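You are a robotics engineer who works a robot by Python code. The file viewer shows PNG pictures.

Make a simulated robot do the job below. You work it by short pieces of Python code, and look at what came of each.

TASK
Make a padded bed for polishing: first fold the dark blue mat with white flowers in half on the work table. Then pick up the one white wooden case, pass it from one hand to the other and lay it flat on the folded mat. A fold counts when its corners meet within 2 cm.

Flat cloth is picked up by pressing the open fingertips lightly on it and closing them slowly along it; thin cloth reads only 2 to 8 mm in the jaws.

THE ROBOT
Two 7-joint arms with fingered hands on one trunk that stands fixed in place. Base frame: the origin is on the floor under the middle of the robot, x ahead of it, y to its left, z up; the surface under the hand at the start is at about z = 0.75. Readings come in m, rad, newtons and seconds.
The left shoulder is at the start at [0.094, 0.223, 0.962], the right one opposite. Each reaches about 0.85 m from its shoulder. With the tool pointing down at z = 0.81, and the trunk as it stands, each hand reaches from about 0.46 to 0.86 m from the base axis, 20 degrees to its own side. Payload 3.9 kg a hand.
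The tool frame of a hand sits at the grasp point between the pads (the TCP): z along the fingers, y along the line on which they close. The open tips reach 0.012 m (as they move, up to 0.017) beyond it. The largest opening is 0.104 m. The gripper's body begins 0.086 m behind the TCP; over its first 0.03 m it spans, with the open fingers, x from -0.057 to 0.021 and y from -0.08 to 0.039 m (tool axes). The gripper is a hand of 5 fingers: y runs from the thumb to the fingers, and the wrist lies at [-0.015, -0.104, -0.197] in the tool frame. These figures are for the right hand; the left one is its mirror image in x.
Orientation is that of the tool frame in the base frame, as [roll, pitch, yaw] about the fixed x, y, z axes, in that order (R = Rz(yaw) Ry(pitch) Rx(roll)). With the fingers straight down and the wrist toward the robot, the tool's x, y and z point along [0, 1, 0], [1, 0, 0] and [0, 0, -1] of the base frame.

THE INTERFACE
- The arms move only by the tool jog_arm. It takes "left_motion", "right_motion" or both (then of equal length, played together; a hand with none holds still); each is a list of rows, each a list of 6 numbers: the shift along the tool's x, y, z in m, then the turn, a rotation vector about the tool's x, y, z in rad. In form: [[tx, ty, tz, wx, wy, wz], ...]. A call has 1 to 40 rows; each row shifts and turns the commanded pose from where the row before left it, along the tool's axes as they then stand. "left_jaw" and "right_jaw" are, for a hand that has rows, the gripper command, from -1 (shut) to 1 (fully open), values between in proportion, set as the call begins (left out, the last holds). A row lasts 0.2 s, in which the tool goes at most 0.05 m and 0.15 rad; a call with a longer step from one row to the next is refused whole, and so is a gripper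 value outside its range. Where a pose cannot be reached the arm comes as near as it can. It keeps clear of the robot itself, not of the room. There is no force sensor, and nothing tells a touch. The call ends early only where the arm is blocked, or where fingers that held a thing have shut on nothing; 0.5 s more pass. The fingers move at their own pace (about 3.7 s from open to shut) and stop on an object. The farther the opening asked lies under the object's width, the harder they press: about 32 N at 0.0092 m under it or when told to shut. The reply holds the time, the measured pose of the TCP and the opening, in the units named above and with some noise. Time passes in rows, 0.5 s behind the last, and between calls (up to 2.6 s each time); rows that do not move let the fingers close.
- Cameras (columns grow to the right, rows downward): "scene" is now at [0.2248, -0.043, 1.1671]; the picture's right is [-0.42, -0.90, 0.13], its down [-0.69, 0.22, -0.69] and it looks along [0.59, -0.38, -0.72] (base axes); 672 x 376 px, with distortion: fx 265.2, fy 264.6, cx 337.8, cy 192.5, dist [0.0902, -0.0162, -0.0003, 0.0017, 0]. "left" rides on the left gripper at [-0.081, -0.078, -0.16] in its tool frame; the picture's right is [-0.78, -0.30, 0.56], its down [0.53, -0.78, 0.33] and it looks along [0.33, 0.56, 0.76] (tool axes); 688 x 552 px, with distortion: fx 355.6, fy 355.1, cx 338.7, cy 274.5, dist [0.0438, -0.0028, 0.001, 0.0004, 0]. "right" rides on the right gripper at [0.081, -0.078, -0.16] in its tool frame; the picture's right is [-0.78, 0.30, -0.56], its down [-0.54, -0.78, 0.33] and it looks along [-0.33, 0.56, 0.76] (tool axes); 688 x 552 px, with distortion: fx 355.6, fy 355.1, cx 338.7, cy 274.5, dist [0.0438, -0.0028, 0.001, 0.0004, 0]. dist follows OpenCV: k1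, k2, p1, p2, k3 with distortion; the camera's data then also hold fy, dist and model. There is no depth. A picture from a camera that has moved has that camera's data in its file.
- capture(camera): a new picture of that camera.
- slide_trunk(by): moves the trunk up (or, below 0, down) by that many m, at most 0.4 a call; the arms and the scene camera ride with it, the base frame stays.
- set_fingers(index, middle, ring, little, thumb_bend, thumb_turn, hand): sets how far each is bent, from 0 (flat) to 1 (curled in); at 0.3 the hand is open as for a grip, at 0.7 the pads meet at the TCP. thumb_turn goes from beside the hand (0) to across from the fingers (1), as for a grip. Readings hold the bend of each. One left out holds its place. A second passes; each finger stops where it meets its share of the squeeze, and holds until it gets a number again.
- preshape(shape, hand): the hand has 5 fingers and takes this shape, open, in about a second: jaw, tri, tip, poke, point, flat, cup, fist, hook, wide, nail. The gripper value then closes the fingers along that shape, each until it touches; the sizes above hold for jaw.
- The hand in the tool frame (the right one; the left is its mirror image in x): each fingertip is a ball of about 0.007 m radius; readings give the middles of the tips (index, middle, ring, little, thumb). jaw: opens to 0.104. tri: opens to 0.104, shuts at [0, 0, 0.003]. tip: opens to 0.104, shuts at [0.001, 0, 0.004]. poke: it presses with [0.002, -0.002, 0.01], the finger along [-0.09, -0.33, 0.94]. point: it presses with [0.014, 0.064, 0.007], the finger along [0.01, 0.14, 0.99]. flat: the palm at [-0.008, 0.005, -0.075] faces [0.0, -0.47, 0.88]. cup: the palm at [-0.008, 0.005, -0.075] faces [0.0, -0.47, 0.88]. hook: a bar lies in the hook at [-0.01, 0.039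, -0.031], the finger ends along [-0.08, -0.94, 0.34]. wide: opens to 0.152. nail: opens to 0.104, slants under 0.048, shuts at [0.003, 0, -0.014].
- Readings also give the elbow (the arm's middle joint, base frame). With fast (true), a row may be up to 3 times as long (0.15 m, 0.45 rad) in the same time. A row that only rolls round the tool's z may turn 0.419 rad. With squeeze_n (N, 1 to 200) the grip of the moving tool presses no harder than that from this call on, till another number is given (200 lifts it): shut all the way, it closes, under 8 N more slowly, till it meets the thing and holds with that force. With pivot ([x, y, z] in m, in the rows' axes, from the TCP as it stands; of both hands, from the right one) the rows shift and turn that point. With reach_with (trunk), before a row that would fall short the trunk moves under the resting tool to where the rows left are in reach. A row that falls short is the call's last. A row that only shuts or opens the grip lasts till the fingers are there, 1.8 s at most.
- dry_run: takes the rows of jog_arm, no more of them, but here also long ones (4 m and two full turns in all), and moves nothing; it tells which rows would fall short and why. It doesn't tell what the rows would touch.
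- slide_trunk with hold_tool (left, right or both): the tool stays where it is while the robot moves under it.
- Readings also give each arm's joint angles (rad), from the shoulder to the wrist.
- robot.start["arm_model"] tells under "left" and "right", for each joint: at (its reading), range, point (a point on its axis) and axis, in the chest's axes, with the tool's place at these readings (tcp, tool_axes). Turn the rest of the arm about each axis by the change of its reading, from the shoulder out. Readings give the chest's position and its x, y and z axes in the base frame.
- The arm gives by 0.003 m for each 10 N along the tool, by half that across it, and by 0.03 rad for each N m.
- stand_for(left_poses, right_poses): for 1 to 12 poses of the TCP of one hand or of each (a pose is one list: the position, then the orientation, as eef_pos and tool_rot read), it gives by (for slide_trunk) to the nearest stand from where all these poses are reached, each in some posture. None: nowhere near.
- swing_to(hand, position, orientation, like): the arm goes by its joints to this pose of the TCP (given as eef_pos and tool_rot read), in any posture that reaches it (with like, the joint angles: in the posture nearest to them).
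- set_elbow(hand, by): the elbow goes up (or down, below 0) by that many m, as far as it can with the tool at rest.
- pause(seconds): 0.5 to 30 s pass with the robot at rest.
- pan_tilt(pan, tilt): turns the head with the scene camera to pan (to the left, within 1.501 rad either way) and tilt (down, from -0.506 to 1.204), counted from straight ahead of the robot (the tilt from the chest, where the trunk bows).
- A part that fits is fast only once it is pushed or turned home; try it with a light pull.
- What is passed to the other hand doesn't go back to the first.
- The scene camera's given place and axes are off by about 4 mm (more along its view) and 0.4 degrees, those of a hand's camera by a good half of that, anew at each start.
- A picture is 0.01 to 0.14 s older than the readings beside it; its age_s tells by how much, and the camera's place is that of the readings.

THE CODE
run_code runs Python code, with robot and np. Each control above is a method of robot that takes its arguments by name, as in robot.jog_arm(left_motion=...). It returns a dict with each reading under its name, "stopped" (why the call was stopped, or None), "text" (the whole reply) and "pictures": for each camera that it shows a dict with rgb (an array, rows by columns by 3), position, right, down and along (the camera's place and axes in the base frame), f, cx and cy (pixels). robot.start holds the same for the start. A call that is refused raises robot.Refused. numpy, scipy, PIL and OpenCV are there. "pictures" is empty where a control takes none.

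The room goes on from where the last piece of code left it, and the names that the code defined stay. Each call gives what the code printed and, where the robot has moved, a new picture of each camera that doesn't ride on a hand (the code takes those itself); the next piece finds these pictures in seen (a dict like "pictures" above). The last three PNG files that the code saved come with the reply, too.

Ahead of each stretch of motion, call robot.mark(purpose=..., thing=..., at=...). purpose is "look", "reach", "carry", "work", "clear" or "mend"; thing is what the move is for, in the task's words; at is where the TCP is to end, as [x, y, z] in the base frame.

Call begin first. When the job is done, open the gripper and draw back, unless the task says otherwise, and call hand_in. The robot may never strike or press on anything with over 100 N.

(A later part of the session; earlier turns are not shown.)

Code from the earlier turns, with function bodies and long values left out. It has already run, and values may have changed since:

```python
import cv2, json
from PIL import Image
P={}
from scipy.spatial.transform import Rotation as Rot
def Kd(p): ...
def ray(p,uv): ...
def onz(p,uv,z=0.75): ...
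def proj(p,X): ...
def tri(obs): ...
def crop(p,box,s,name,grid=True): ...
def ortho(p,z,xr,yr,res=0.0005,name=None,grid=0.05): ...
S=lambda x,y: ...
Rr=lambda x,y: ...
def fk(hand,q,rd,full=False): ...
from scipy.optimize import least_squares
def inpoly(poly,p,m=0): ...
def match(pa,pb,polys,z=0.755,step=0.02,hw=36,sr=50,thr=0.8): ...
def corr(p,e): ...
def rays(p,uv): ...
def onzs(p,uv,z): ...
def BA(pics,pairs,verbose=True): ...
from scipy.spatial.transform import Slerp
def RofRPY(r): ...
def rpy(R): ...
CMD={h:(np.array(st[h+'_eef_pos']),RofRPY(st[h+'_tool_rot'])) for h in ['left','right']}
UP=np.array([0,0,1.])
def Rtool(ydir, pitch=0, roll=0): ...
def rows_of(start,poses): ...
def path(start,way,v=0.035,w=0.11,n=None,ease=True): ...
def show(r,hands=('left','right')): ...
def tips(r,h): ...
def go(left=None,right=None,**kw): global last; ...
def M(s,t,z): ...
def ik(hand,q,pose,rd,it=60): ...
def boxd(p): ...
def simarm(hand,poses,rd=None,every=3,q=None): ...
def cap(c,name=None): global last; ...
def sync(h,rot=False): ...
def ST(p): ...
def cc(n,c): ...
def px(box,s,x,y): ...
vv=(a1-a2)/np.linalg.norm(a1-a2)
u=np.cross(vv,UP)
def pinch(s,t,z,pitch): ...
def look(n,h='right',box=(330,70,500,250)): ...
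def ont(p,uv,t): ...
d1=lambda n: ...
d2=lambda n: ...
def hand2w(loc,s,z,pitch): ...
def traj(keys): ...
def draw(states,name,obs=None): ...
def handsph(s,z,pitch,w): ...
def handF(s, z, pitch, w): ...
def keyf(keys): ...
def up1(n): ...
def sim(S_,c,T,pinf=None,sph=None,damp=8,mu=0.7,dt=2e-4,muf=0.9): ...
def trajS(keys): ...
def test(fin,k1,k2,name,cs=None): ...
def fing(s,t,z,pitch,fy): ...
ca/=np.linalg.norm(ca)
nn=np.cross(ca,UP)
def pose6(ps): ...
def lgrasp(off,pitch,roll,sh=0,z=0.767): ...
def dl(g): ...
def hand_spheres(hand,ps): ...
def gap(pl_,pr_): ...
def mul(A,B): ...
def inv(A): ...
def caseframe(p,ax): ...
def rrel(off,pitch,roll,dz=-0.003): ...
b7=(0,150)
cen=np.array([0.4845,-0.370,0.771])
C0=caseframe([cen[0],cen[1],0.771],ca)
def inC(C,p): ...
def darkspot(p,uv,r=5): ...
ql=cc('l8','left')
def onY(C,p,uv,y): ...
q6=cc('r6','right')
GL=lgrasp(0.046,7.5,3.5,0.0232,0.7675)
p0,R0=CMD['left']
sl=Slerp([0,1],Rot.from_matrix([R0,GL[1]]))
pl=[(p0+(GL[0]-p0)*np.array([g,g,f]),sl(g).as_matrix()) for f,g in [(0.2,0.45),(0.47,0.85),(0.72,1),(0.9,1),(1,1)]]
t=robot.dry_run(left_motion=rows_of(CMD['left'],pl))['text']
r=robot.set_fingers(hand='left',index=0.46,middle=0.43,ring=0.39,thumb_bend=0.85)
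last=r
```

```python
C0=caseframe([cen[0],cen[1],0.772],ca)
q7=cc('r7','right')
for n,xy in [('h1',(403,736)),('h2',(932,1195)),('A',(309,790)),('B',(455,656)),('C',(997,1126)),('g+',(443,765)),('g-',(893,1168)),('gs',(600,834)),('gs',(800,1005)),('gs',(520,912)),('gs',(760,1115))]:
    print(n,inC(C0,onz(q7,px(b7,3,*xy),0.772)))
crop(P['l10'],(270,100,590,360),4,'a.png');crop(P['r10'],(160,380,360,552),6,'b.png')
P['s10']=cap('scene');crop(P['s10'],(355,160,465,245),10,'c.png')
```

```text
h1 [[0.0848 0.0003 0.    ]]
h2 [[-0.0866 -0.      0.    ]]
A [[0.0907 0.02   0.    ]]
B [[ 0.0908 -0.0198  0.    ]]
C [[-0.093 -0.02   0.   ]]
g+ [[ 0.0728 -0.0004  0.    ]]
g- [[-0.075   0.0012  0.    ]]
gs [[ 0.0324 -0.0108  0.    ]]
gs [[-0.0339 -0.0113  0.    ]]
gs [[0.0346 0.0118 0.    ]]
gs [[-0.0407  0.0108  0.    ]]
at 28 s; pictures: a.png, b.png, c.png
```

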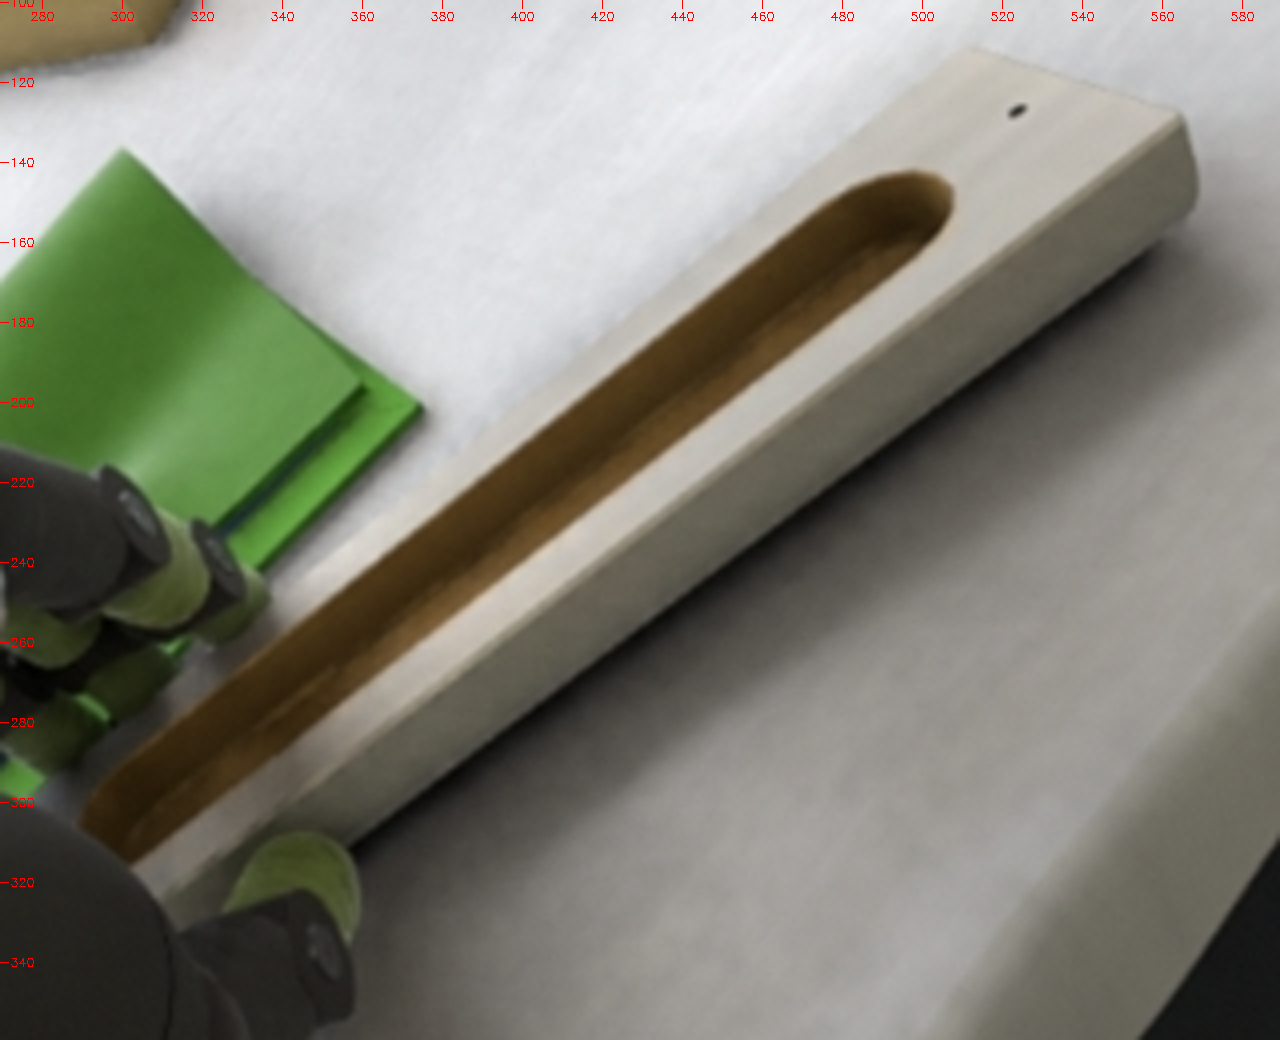

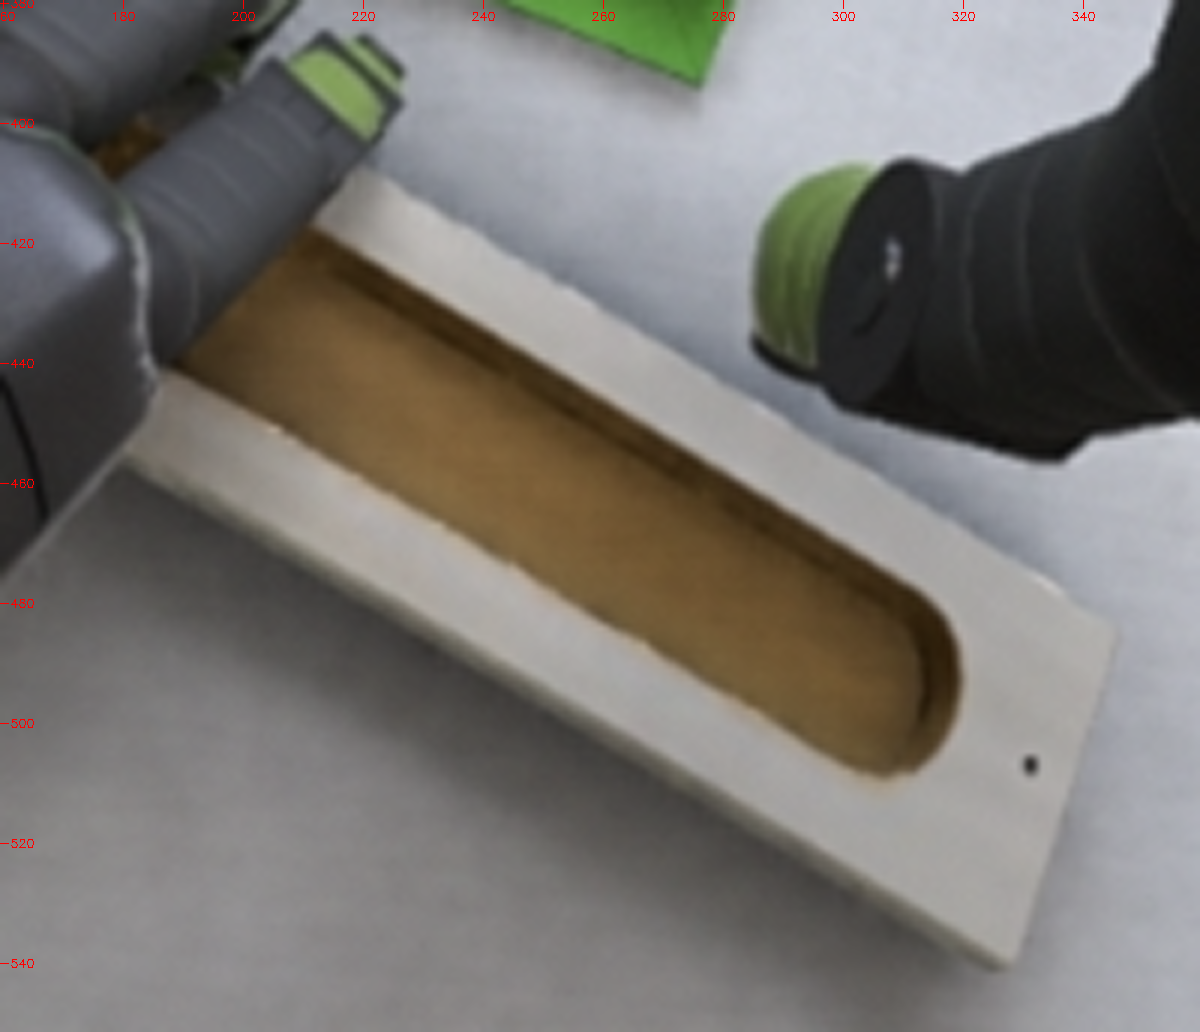

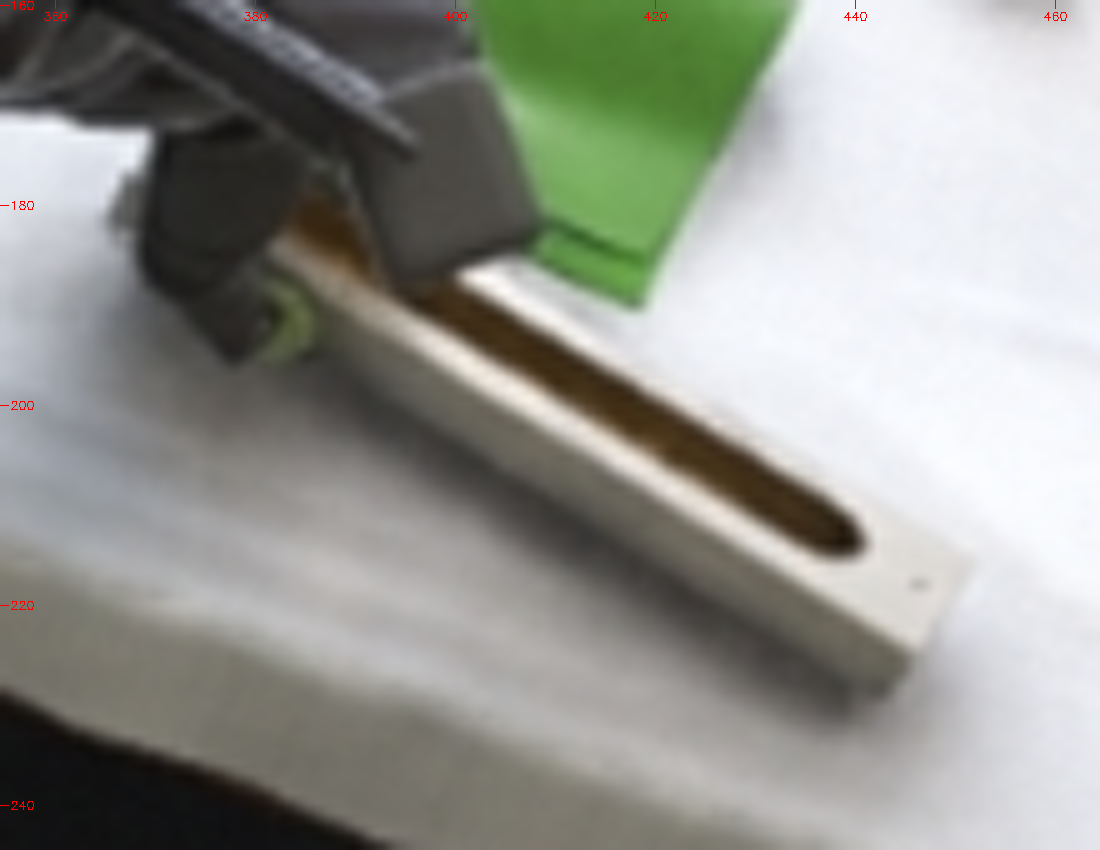

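```python
C0=(C0[0]-0.001*ca,C0[1])
GH,GW=0.0739,0.0112
def groove_pts(p,C,xmax=1,xmin=-1,sr=14):
    th=np.linspace(-np.pi/2,np.pi/2,15);xs=np.linspace(-(GH-GW),GH-GW,40)
    m=[([x,s*GW,0],[0,s,0]) for x in xs for s in (1,-1)]+[([s*(GH-GW+GW*np.cos(t)),GW*np.sin(t),0],[s*np.cos(t),np.sin(t),0]) for t in th for s in (1,-1)]
    out=[];im=p['rgb'].astype(np.float32)
    for X,N in m:
        if not xmin<=X[0]<=xmax: continue
        X=np.array(X,float);N=np.array(N,float);T=np.cross(UP,N)
        a,b_,c_=proj(p,[C[0]+C[1]@X,C[0]+C[1]@(X+0.001*N),C[0]+C[1]@(X+0.001*T)])
        t=(c_-a)/np.linalg.norm(c_-a);n=np.array([-t[1],t[0]]);n*=np.sign(n@(b_-a))
        s=np.arange(-sr,sr+.01,0.5);uv=(a+s[:,None]*n).astype(np.float32)
        if uv.min()<0 or uv[:,0].max()>im.shape[1]-1 or uv[:,1].max()>im.shape[0]-1: continue
        col=cv2.remap(im,uv[None,:,0],uv[None,:,1],cv2.INTER_LINEAR)[0];Bl=col[:,2]
        g=np.gradient(Bl);best=None
        for i in range(5,len(s)-5):
            if g[i]>=g[i-1] and g[i]>g[i+1] and g[i]>8 and col[i-5,2]<0.6*col[i-5,0] and col[i-5,0]>col[i-5,1]*1.1 and col[i+5,2]>0.8*col[i+5,0] and col[i+5,2]>70:
                if best is None or g[i]>g[best]: best=i
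        if best is not None:
            i=best;d=0.5*(g[i-1]-g[i+1])/(g[i-1]-2*g[i]+g[i+1]);out.append(a+(s[i]+0.5*d)*n)
    return np.array(out)
MP={'h1':(0.0857,0,0),'h2':(-0.0857,0,0),'A':(0.0918,0.0198,0),'B':(0.0918,-0.0198,0),'C':(-0.0918,-0.0198,0),'D':(-0.0918,0.0198,0)}
def fitcase(Ci,views,marks,iters=3,sr=14):
    C=Ci
    for it in range(iters):
        G=[(p,groove_pts(p,C,sr=sr if it==0 else 7)) for p in views]
        def mk(x): return (C[0]+C[1]@x[:3],C[1]@Rot.from_rotvec(x[3:]).as_matrix())
        def f(x):
            c=mk(x);r=[x*np.array([30,30,30,2,2,2])]
            for p,uv in G:
                if not len(uv): continue
                v=rays(p,uv)@c[1];o=inC(c,p['position'])[0];X=o+v*(-o[2]/v[:,2:])
                r.append((np.hypot(np.maximum(np.abs(X[:,0])-(GH-GW),0),X[:,1])-GW)/0.001)
            for p,k,uv in marks: r.append((proj(p,c[0]+c[1]@np.array(MP[k]))[0]-uv)/(0.5 if k[0]=='h' else 1.2))
            return np.concatenate(r)
        s=least_squares(f,np.zeros(6),loss='soft_l1',x_scale=[.001]*3+[.02]*3);C=mk(s.x)
    print('n',[len(g[1]) for g in G],'rms',np.sqrt(np.mean(s.fun**2)))
    return C
def overlay(p,C,name,box,s=3):
    im=cv2.resize(p['rgb'][box[1]:box[3],box[0]:box[2]],None,fx=s,fy=s,interpolation=cv2.INTER_CUBIC)
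    f=lambda X:((proj(p,C[0]+np.array(X)@C[1].T)+.5-box[:2])*s).astype(np.int32)
    cv2.polylines(im,[f([MP[k] for k in 'ABCD'])],True,(255,0,0),1)
    th=np.linspace(-np.pi/2,np.pi/2,15)
    cv2.polylines(im,[f([[sg*(GH-GW+GW*np.cos(t)),sg*GW*np.sin(t),0] for sg in (1,-1) for t in th])],True,(0,255,255),1)
    Image.fromarray(im).save(name)
ql,qr,qs=cc('l10','left'),cc('r10','right'),cc('s10','scene')
Ci=mul(C0,(np.array([0.001,-0.017,0]),Rot.from_euler('xyz',[14,0,8],degrees=True).as_matrix()))
marks=[(ql,'h2',px((270,100),4,1017,110)),(qr,'h2',px((160,380),6,1031,765)),(qr,'C',px((160,380),6,1121,631)),(qr,'D',px((160,380),6,1015,966)),(ql,'C',px((270,100),4,968,45)),(ql,'D',px((270,100),4,1183,116)),(qs,'h2',px((355,160),10,920,583))]
C1=fitcase(Ci,[ql,qr],marks)
d=mul(inv(C0),C1);print(d[0],np.degrees(rpy(d[1])));print(inC(C1,tips(last,'left')))
overlay(ql,C1,'a.png',(250,100,590,380));overlay(qr,C1,'b.png',(100,340,380,552))
```

```text
n [87, 76] rms 0.4082779199711492
[-0.0006 -0.0159  0.0003] [11.1551 -0.6475  8.7407]
[[ 0.0397 -0.0263  0.0016]
 [ 0.0577 -0.0259 -0.0026]
 [ 0.0744 -0.0261  0.0002]
 [ 0.089  -0.0283  0.0202]
 [ 0.0487  0.0238 -0.0099]]
at 28 s; pictures: a.png, b.png
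```

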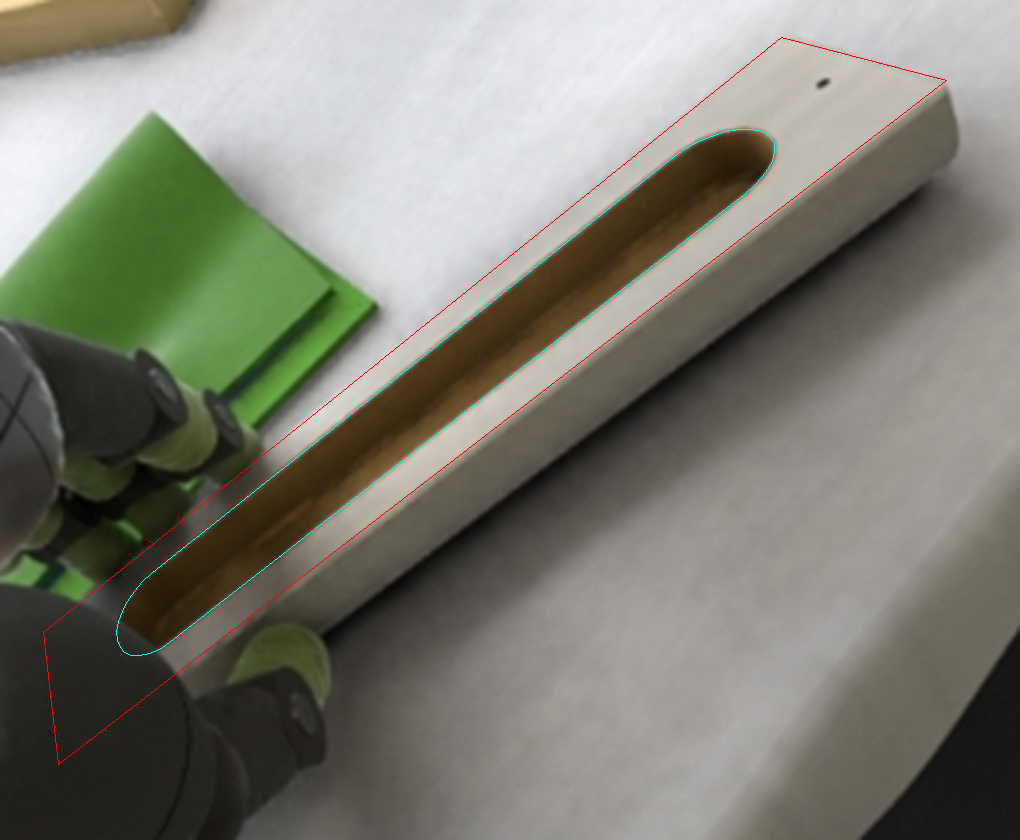

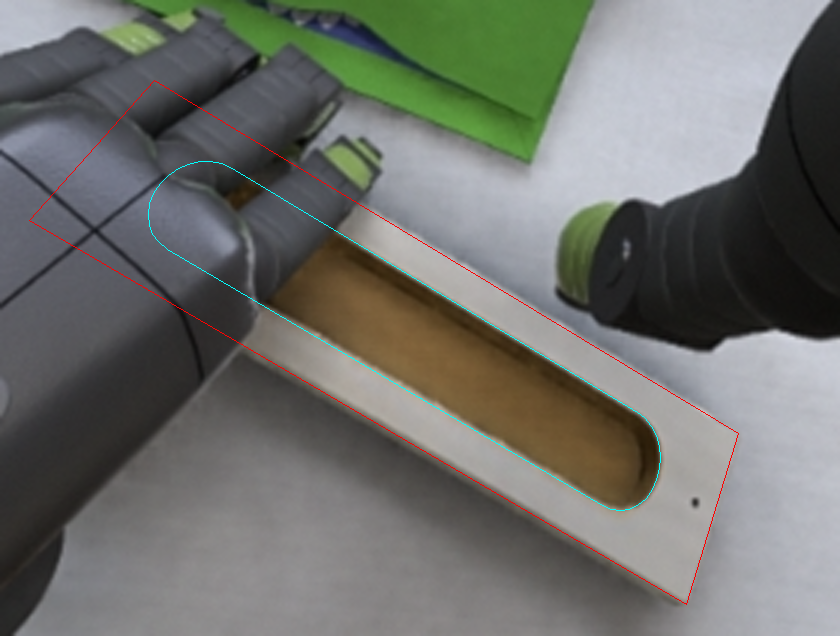

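```python
def meas(h): return (np.array(last[h+'_eef_pos']),RofRPY(last[h+'_tool_rot']))
sync('left');TL=mul(inv(C1),meas('left'))
CH=caseframe([0.575,-0.342,0.835],vv);HL=mul(CH,TL)
robot.mark(purpose='carry',thing='white wooden case',at=[float(x) for x in HL[0]])
p0,R0=CMD['left']
pl=[(p0+UP*z-nn*z*0.3,R0) for z in (0.003,0.008,0.015,0.022)]
r=go(left=pl)
P['l11']=cap('left');P['r11']=cap('right');ql,qr=cc('l11','left'),cc('r11','right')
Ci=mul(meas('left'),inv(TL))
overlay(ql,Ci,'a.png',(250,100,590,380));overlay(qr,Ci,'b.png',(60,280,380,552))
```

```text
t 28.9 stopped None
left [ 0.5206 -0.3267  0.7868] err [0.0002 0.0023 0.0006] rot err [-0.0003 -0.0038 -0.0006] w 0.0374 elbow [0.3959, 0.0896, 0.9601] q [1.854, -0.358, -1.508, 0.913, 1.56, -0.834, 0.019]
  tips [[-0.0068, 0.0569, 0.003], [0.0129, 0.0515, 0.0038], [0.0274, 0.0519, -0.0003], [0.0429, 0.0572, -0.0189], [-0.0032, 0.005, -0.0032]] bend [0.33, 0.35, 0.36, 0.3, 0.76, 1.0]
at 29 s; pictures: scene, a.png, b.png
```

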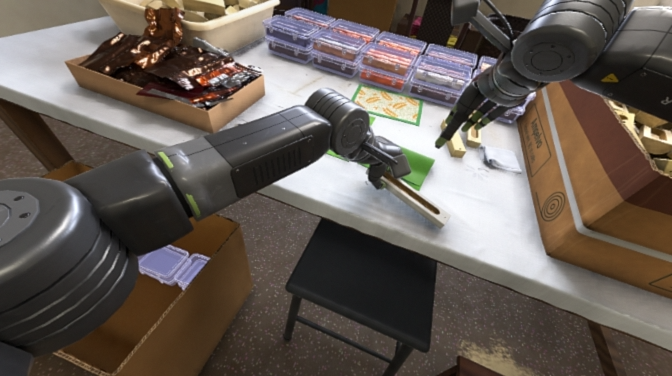

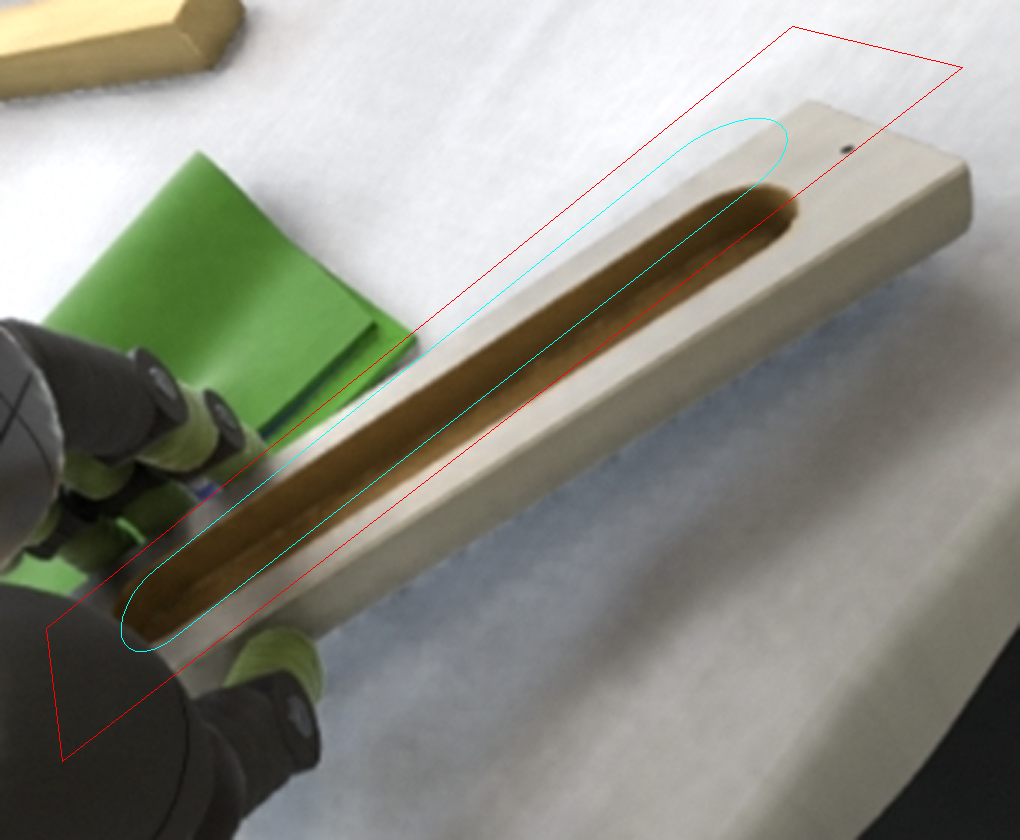

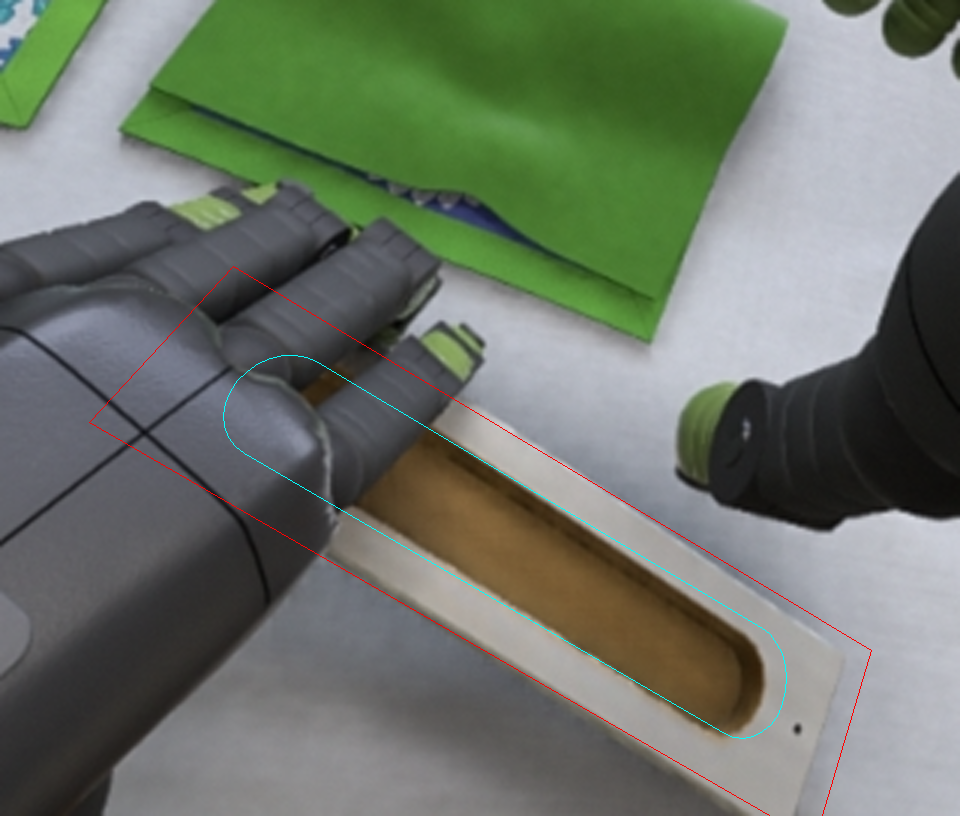

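```python
bl=(250,100);br=(60,280)
marks=[(ql,'h2',px(bl,3,848,149)),(qr,'h2',px(br,3,797,729)),(qr,'C',px(br,3,843,660)),(ql,'C',px(bl,3,810,98)),(ql,'D',px(bl,3,964,160))]
Ci2=mul(Ci,(np.array([0.001,0.002,-0.004]),Rot.from_euler('xyz',[0,-5,-2],degrees=True).as_matrix()))
C2=fitcase(Ci2,[ql,qr],marks)
d=mul(inv(C0),C2);print(d[0],np.degrees(rpy(d[1])));print(inC(C2,tips(last,'left')))
print('free end top z',(C2[0]+C2[1]@[-0.092,0,0])[2])
overlay(ql,C2,'a.png',(250,100,590,380))
```

```text
n [89, 76] rms 0.5298704132048664
[ 0.0017 -0.0072  0.0161] [11.2767 -6.2023  6.9891]
[[ 0.0377 -0.0242  0.0044]
 [ 0.0574 -0.0225 -0.0008]
 [ 0.0723 -0.0239  0.0012]
 [ 0.0902 -0.0256  0.0182]
 [ 0.0479  0.0258 -0.0077]]
free end top z 0.7781406671070797
at 29 s; pictures: a.png
```

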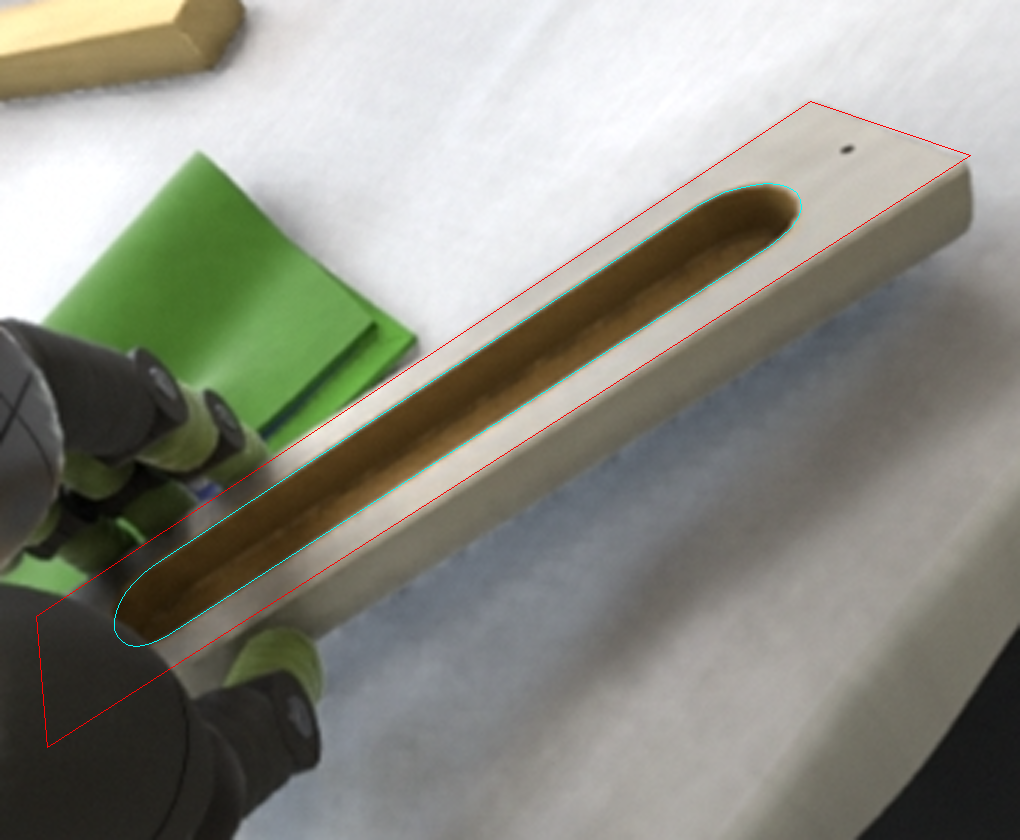

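```python
h0=darkspot(P['l11'],px(bl,3,848,149),3);print(h0)
for i in range(3):
    rr=robot.capture(camera='left');print(rr.get('time'),darkspot(rr['pictures']['left'],h0,4),rr['pictures']['left']['position'])
sync('left');TL=mul(inv(C2),meas('left'))
ax=ca*0.3+vv*0.7
for pitch in (0,-3):
    CH=caseframe([0.548,-0.348,0.808],ax);CH=(CH[0],CH[1]@Rot.from_euler('y',pitch,degrees=True).as_matrix());HL=mul(CH,TL)
    for off,pt,rl in [(-0.05,0,10),(-0.04,0,10),(-0.035,0,10),(-0.04,0,6),(-0.03,0,10),(-0.03,0,13)]:
        print(pitch,off,pt,rl,gap(HL,mul(CH,rrel(off,pt,rl))),gap(HL,CMD['right']))
```

```text
[531.9776 149.3949]
None [531.9663 149.4005] [ 0.4226 -0.2542  0.9381]
None [531.9646 149.4064] [ 0.4226 -0.2542  0.9381]
None [531.9752 149.3997] [ 0.4226 -0.2542  0.9381]
0 -0.05 0 10 (0.063, (23, 23)) (0.117, (6, 0))
0 -0.04 0 10 (0.062, (23, 22)) (0.117, (6, 0))
0 -0.035 0 10 (0.058, (23, 22)) (0.117, (6, 0))
0 -0.04 0 6 (0.052, (20, 23)) (0.117, (6, 0))
0 -0.03 0 10 (0.054, (4, 4)) (0.117, (6, 0))
0 -0.03 0 13 (0.054, (4, 4)) (0.117, (6, 0))
-3 -0.05 0 10 (0.063, (23, 23)) (0.114, (6, 0))
-3 -0.04 0 10 (0.062, (23, 22)) (0.114, (6, 0))
-3 -0.035 0 10 (0.058, (23, 22)) (0.114, (6, 0))
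-3 -0.04 0 6 (0.052, (20, 23)) (0.114, (6, 0))
-3 -0.03 0 10 (0.054, (4, 4)) (0.114, (6, 0))
-3 -0.03 0 13 (0.054, (4, 4)) (0.114, (6, 0))
at 29 s; pictures: none, as the robot has not moved
```

```python
CH=caseframe([0.555,-0.348,0.810],ca*0.15+vv*0.85);HL=mul(CH,TL)
TR=rrel(-0.014,1.5,9,-0.004);HR=mul(CH,TR);PR=(HR[0]+0.035*UP-0.005*CH[1][:,0],HR[1])
pl=path(CMD['left'],[HL],n=9);pr=path(CMD['right'],[(PR[0]+0.018*UP+0.02*u,HR[1]),PR],n=9)
sync('right');pr=path(CMD['right'],[(PR[0]+0.022*UP+0.02*u,HR[1]),PR],n=9)
print([gap(a,b_)[0] for a,b_ in zip(pl,pr)],gap(HL,HR))
t=robot.dry_run(left_motion=rows_of(CMD['left'],pl+[HL]),right_motion=rows_of(CMD['right'],pr+[HR]))['text'];print(t[:200])
simarm('right',pr+[HR]);
if t.startswith('every'):
    robot.mark(purpose='carry',thing='white wooden case',at=[float(x) for x in HL[0]])
    r=go(left=pl,right=pr)
    P['l12']=cap('left');P['r12']=cap('right');ql,qr=cc('l12','left'),cc('r12','right')
    Ci=mul(meas('left'),inv(TL))
    overlay(ql,Ci,'a.png',(250,60,630,380));overlay(qr,Ci,'b.png',(100,220,500,552))
```

```text
[0.052, 0.043, 0.034, 0.026, 0.023, 0.025, 0.034, 0.045, 0.047] (0.038, (23, 22))
every row is in reach
left fingertips at the last pose, as now bent (base frame): [[0.599, -0.349, 0.813], [0.615, -0.337, 0.808], [0.629, -0.33, 0.809], [0.644, -0.322, 0.827], [0.581, -0.301, 0.801]
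0 [ 0.522 -0.428  0.905] e0.000 [-0.08  1.92  0.62  1.97 -1.83  1.43 -1.49] elb [ 0.155 -0.528  1.069] wr [ 0.417 -0.377  1.095] box 0.152
3 [ 0.545 -0.398  0.884] e0.000 [-0.22  2.08  0.63  1.96 -1.82  1.37 -1.33] elb [ 0.193 -0.504  1.102] wr [ 0.445 -0.337  1.075] box 0.170
6 [ 0.549 -0.369  0.856] e0.000 [-0.31  2.18  0.64  2.   -1.85  1.36 -1.18] elb [ 0.221 -0.485  1.114] wr [ 0.452 -0.301  1.046] box 0.181
9 [ 0.543 -0.355  0.806] e0.000 [-0.42  2.2   0.61  2.06 -1.95  1.31 -1.03] elb [ 0.24  -0.481  1.103] wr [ 0.446 -0.287  0.996] box 0.170
t 31.4 stopped None
left [ 0.5832 -0.2964  0.7954] err [ 0.0005 -0.0001 -0.0019] rot err [-0.0014  0.0011 -0.0022] w 0.0375 elbow [0.4123, 0.14, 0.9336] q [1.77, -0.194, -1.456, 0.979, 1.552, -0.634, -0.003]
  tips [[-0.0068, 0.0569, 0.003], [0.0129, 0.0515, 0.0038], [0.0274, 0.0519, -0.0003], [0.0429, 0.0572, -0.0189], [-0.0032, 0.005, -0.0032]] bend [0.33, 0.35, 0.36, 0.3, 0.76, 1.0]
right [ 0.5401 -0.3597  0.8402] err [ 0.0012 -0.0016 -0.0008] rot err [-0.0006  0.0008  0.0029] w 0.0737 elbow [0.2238, -0.4837, 1.1106] q [-0.328, 2.175, 0.639, 2.061, -1.88, 1.372, -1.114]
  tips [[0.0052, 0.0442, 0.0041], [-0.0112, 0.0441, 0.0037], [-0.0281, 0.0448, 0.0007], [-0.0429, 0.0474, -0.0143], [0.0006, -0.0445, 0.0035]] bend [0.41, 0.41, 0.41, 0.41, 0.42, 0.99]
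at 31 s; pictures: scene, a.png, b.png
```

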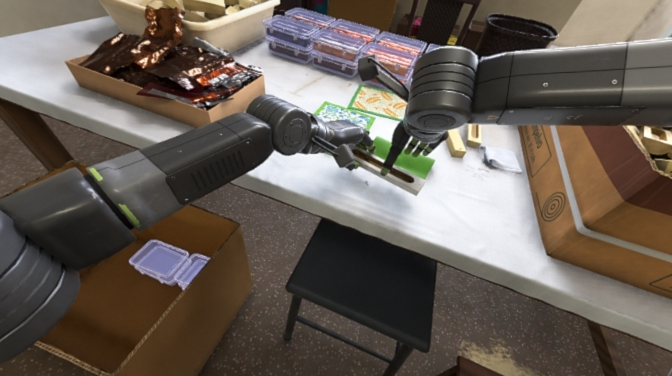

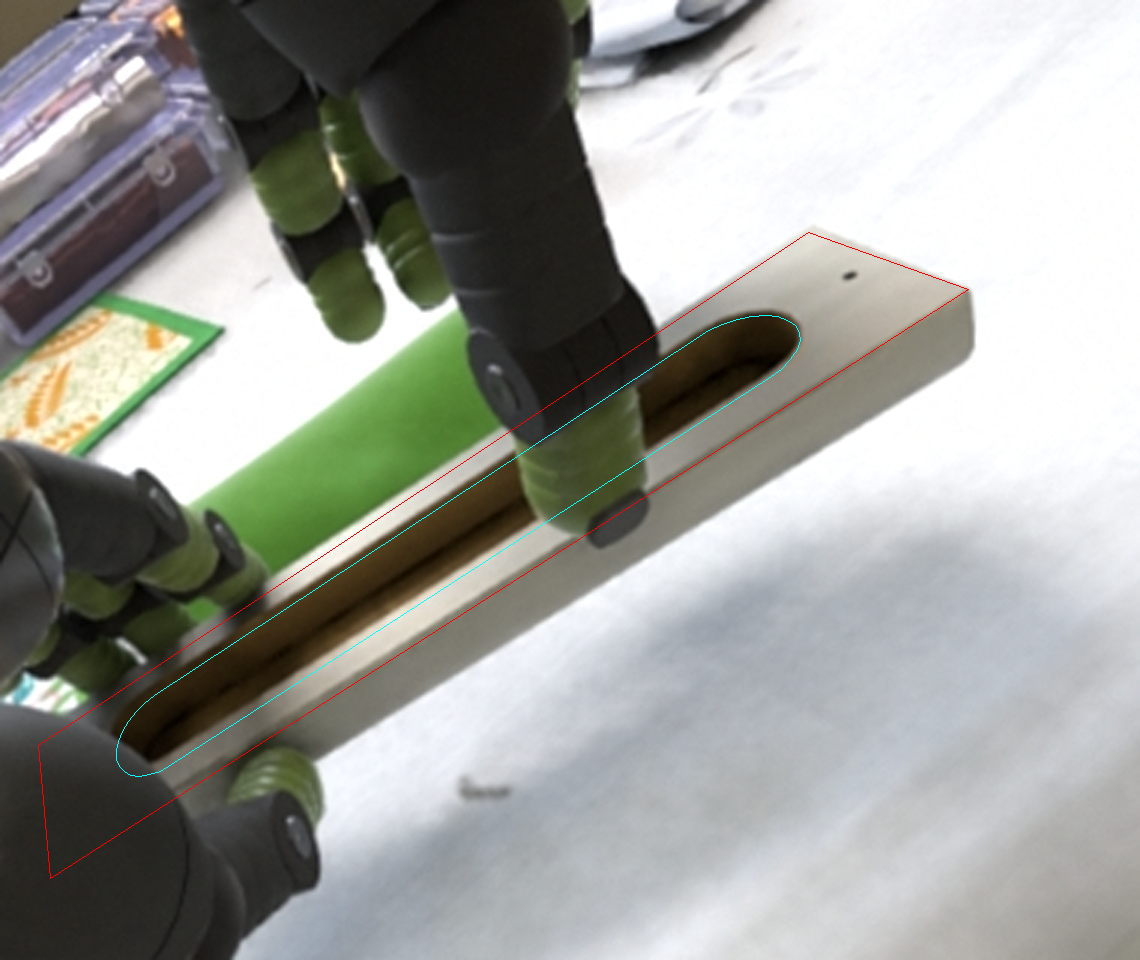

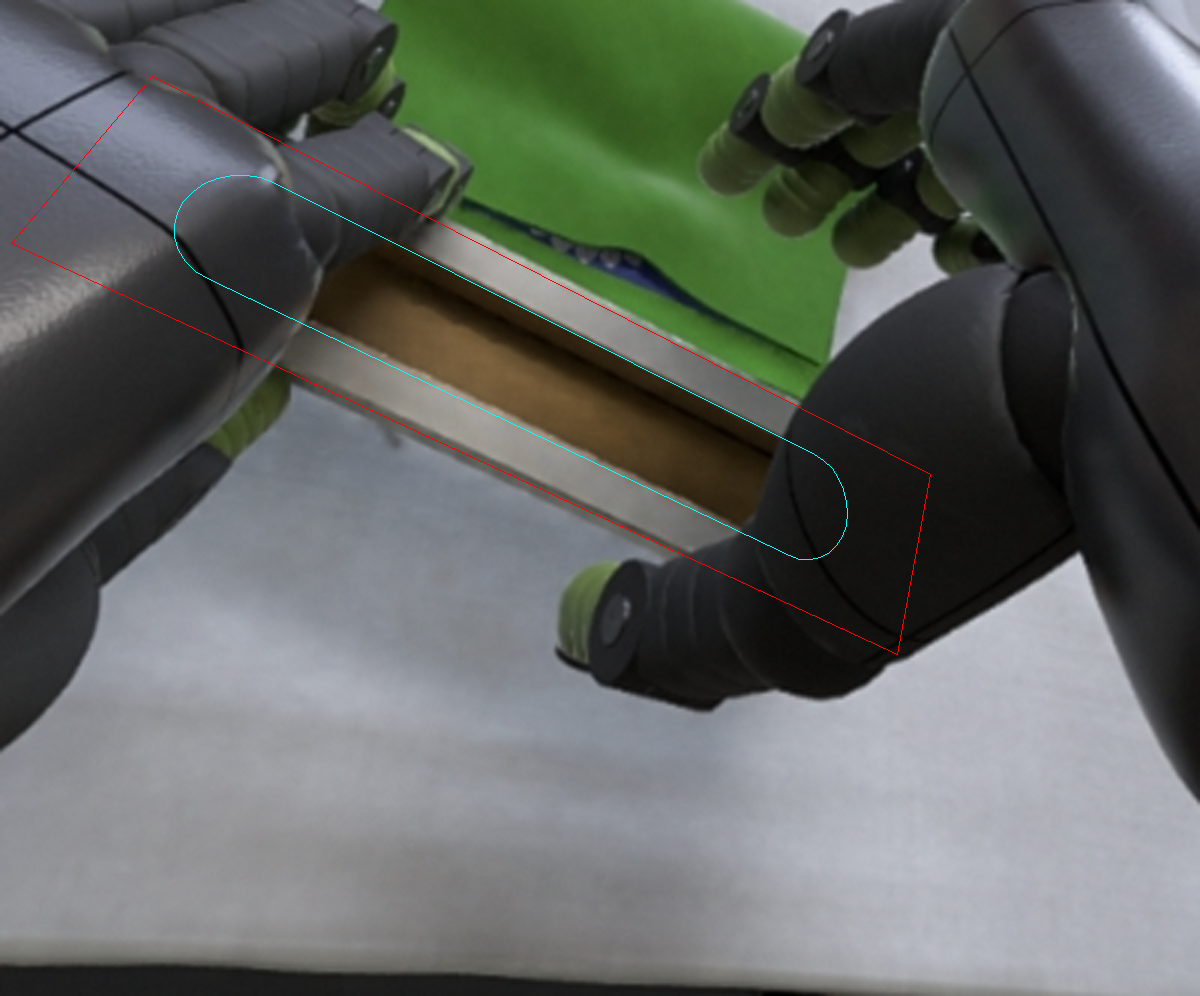

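```python
bl=(250,60)
marks=[(ql,'h2',px(bl,3,850,275)),(ql,'C',px(bl,3,812,229)),(ql,'D',px(bl,3,967,288))]
C3=fitcase(Ci,[ql,qr],marks)
d=mul(inv(CH),C3);print(d[0],np.degrees(rpy(d[1])));print(inC(C3,tips(last,'left')))
TR=rrel(-0.010,1.5,8,-0.004);HR=mul(C3,TR);print(gap(meas('left'),HR))
sync('right');p0,R0=CMD['right'];sl=Slerp([0,1],Rot.from_matrix([R0,HR[1]]))
pr=[(p0+(HR[0]-p0)*np.array([g,g,f]),sl(g).as_matrix()) for f,g in [(0.25,0.45),(0.6,0.85),(0.87,1),(1,1)]]
if np.linalg.norm(d[0])<0.007 and np.abs(np.degrees(rpy(d[1]))).max()<5:
    robot.mark(purpose='reach',thing='white wooden case',at=[float(x) for x in HR[0]])
    r=go(right=pr,right_jaw=0.06);print(inC(C3,tips(r,'right')))
    P['l13']=cap('left');P['r13']=cap('right');ql,qr=cc('l13','left'),cc('r13','right')
    overlay(ql,C3,'a.png',(250,60,630,380));overlay(qr,C3,'b.png',(100,220,500,552))
```

```text
n [75, 53] rms 0.30552887089117786
[ 0.0002 -0.0004 -0.0001] [ 0.0926 -0.3836 -0.3989]
[[ 0.038  -0.0239  0.0025]
 [ 0.0576 -0.0221 -0.0029]
 [ 0.0725 -0.0235 -0.001 ]
 [ 0.0906 -0.025   0.0159]
 [ 0.0478  0.0261 -0.0097]]
(0.036, (23, 22))
t 32.6 stopped None
right [ 0.5469 -0.3538  0.8058] err [-0.     -0.0003  0.    ] rot err [-0.0028 -0.0026  0.002 ] w 0.0535 elbow [0.2419, -0.4774, 1.1057] q [-0.421, 2.222, 0.618, 2.053, -1.937, 1.323, -1.023]
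  tips [[0.0057, 0.0343, 0.0034], [-0.0111, 0.0349, 0.0049], [-0.0281, 0.0362, 0.0011], [-0.0422, 0.037, -0.0122], [-0.0002, -0.0333, 0.0031]] bend [0.49, 0.49, 0.48, 0.49, 0.5, 1.0]
[[-0.004  -0.0346 -0.0055]
 [-0.0204 -0.0354 -0.0093]
 [-0.0378 -0.0367 -0.0079]
 [-0.0536 -0.0372  0.0033]
 [-0.01    0.0329 -0.0081]]
at 33 s; pictures: scene, a.png, b.png
```

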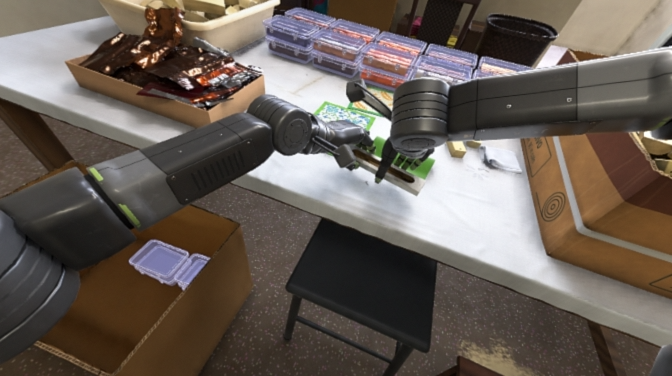

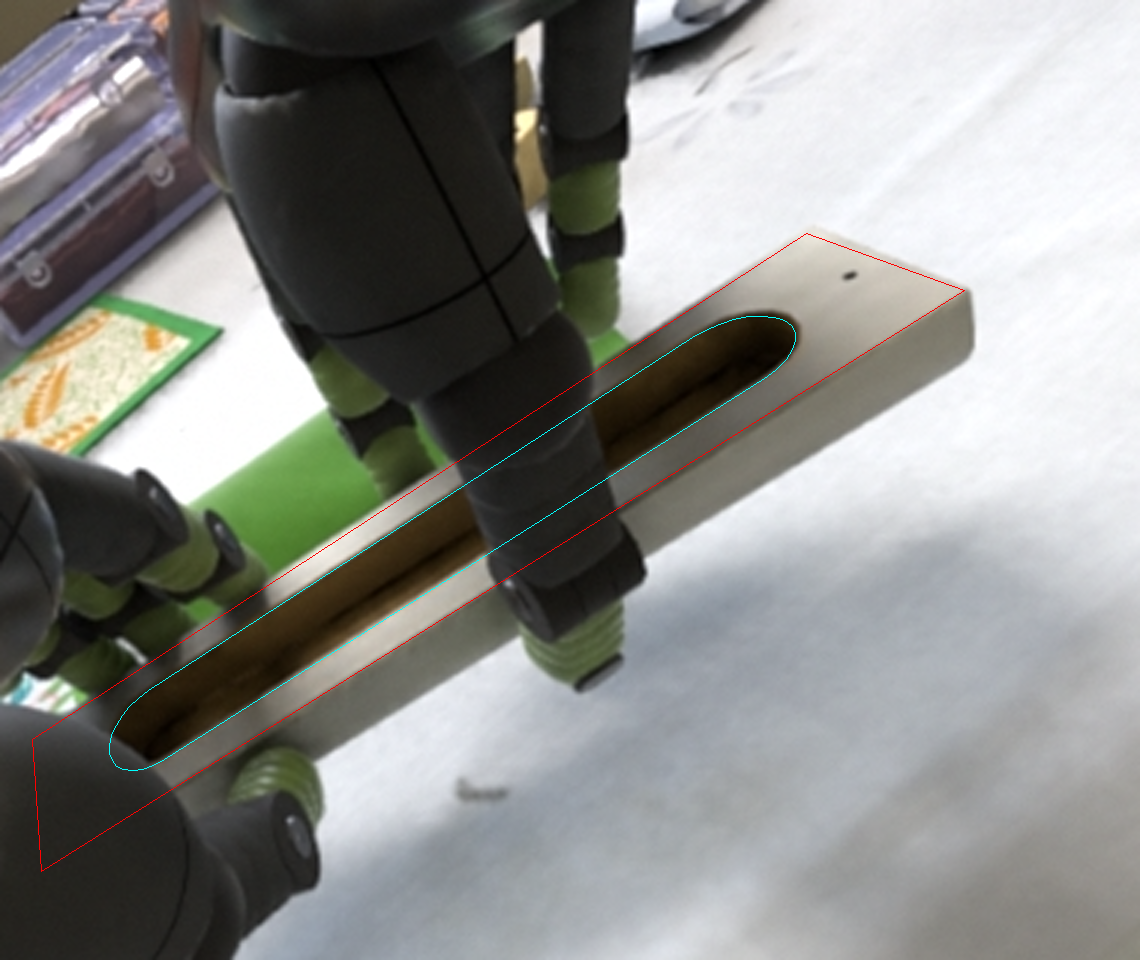

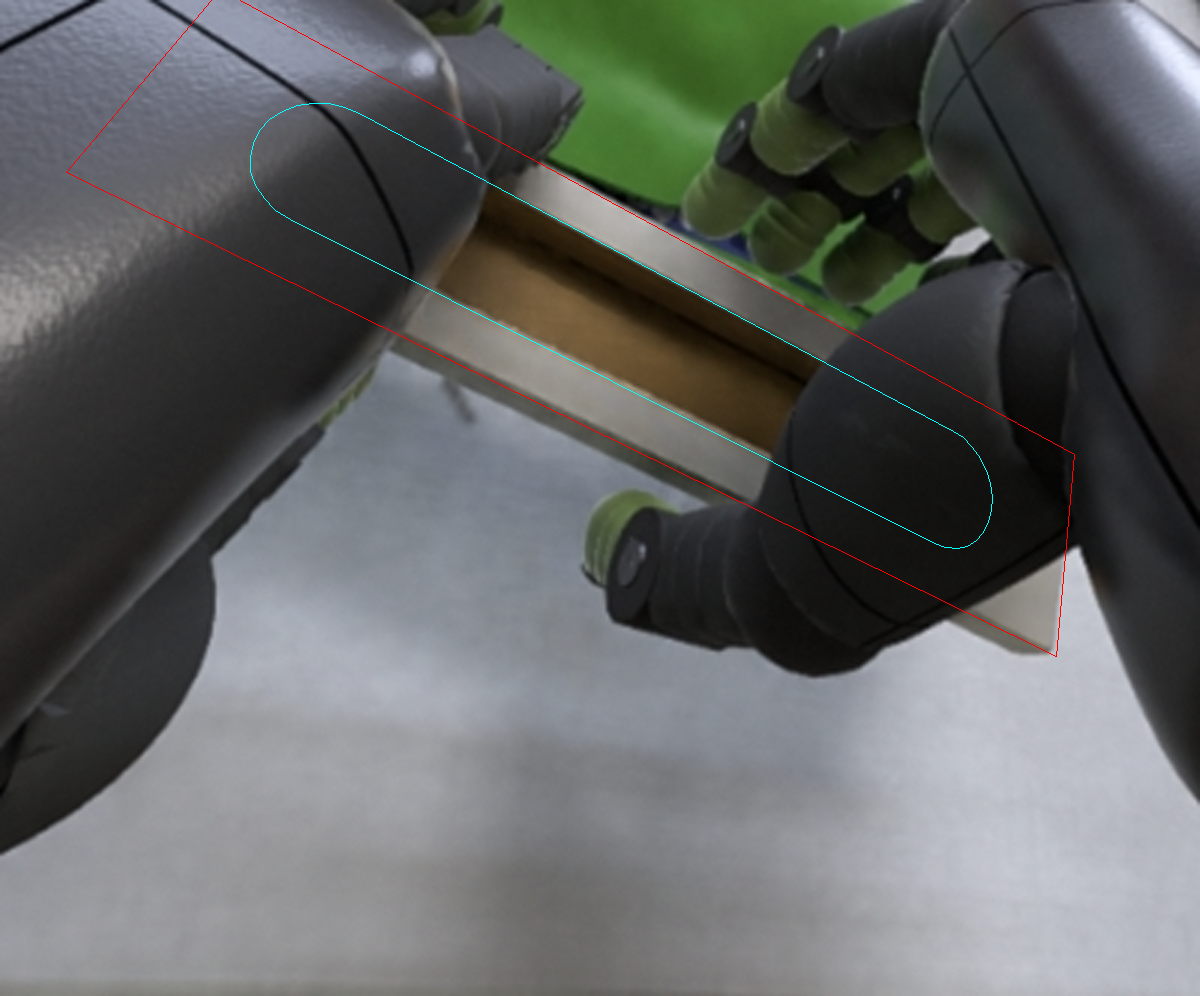

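```python
r=go(right=[CMD['right']],right_jaw=-1,squeeze_n=14);print(inC(C3,tips(r,'right')));show(r,['left'])
P['l14']=cap('left');P['r14']=cap('right');ql,qr=cc('l14','left'),cc('r14','right')
overlay(ql,C3,'a.png',(250,60,630,380));overlay(qr,C3,'b.png',(100,220,500,552))
```

```text
t 34.2 stopped None
right [ 0.5468 -0.3535  0.8058] err [-0.0001 -0.      0.    ] rot err [-0.0028 -0.0026  0.004 ] w 0.0342 elbow [0.2419, -0.4774, 1.1057] q [-0.421, 2.22, 0.618, 2.053, -1.937, 1.323, -1.025]
  tips [[0.0057, 0.0221, 0.0035], [-0.0109, 0.0221, 0.0038], [-0.0277, 0.0217, -0.0007], [-0.0429, 0.0227, -0.011], [0.0002, -0.0264, 0.0033]] bend [0.58, 0.58, 0.58, 0.6, 0.55, 1.0]
[[-0.0039 -0.0221 -0.006 ]
 [-0.0203 -0.0223 -0.0086]
 [-0.0376 -0.0219 -0.0065]
 [-0.0541 -0.0227  0.0016]
 [-0.0096  0.0263 -0.008 ]]
t 34.2 stopped None
left [ 0.5817 -0.2976  0.7966] err [-0.001  -0.0013 -0.0007] rot err [-0.0014  0.0011 -0.0022] w 0.0373 elbow [0.4114, 0.1406, 0.9354] q [1.77, -0.194, -1.456, 0.979, 1.552, -0.635, -0.002]
  tips [[-0.0068, 0.0569, 0.003], [0.0129, 0.0515, 0.0038], [0.0283, 0.052, -0.0012], [0.0429, 0.0572, -0.0189], [-0.0032, 0.005, -0.0032]] bend [0.33, 0.35, 0.36, 0.3, 0.76, 1.0]
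at 34 s; pictures: scene, a.png, b.png
```

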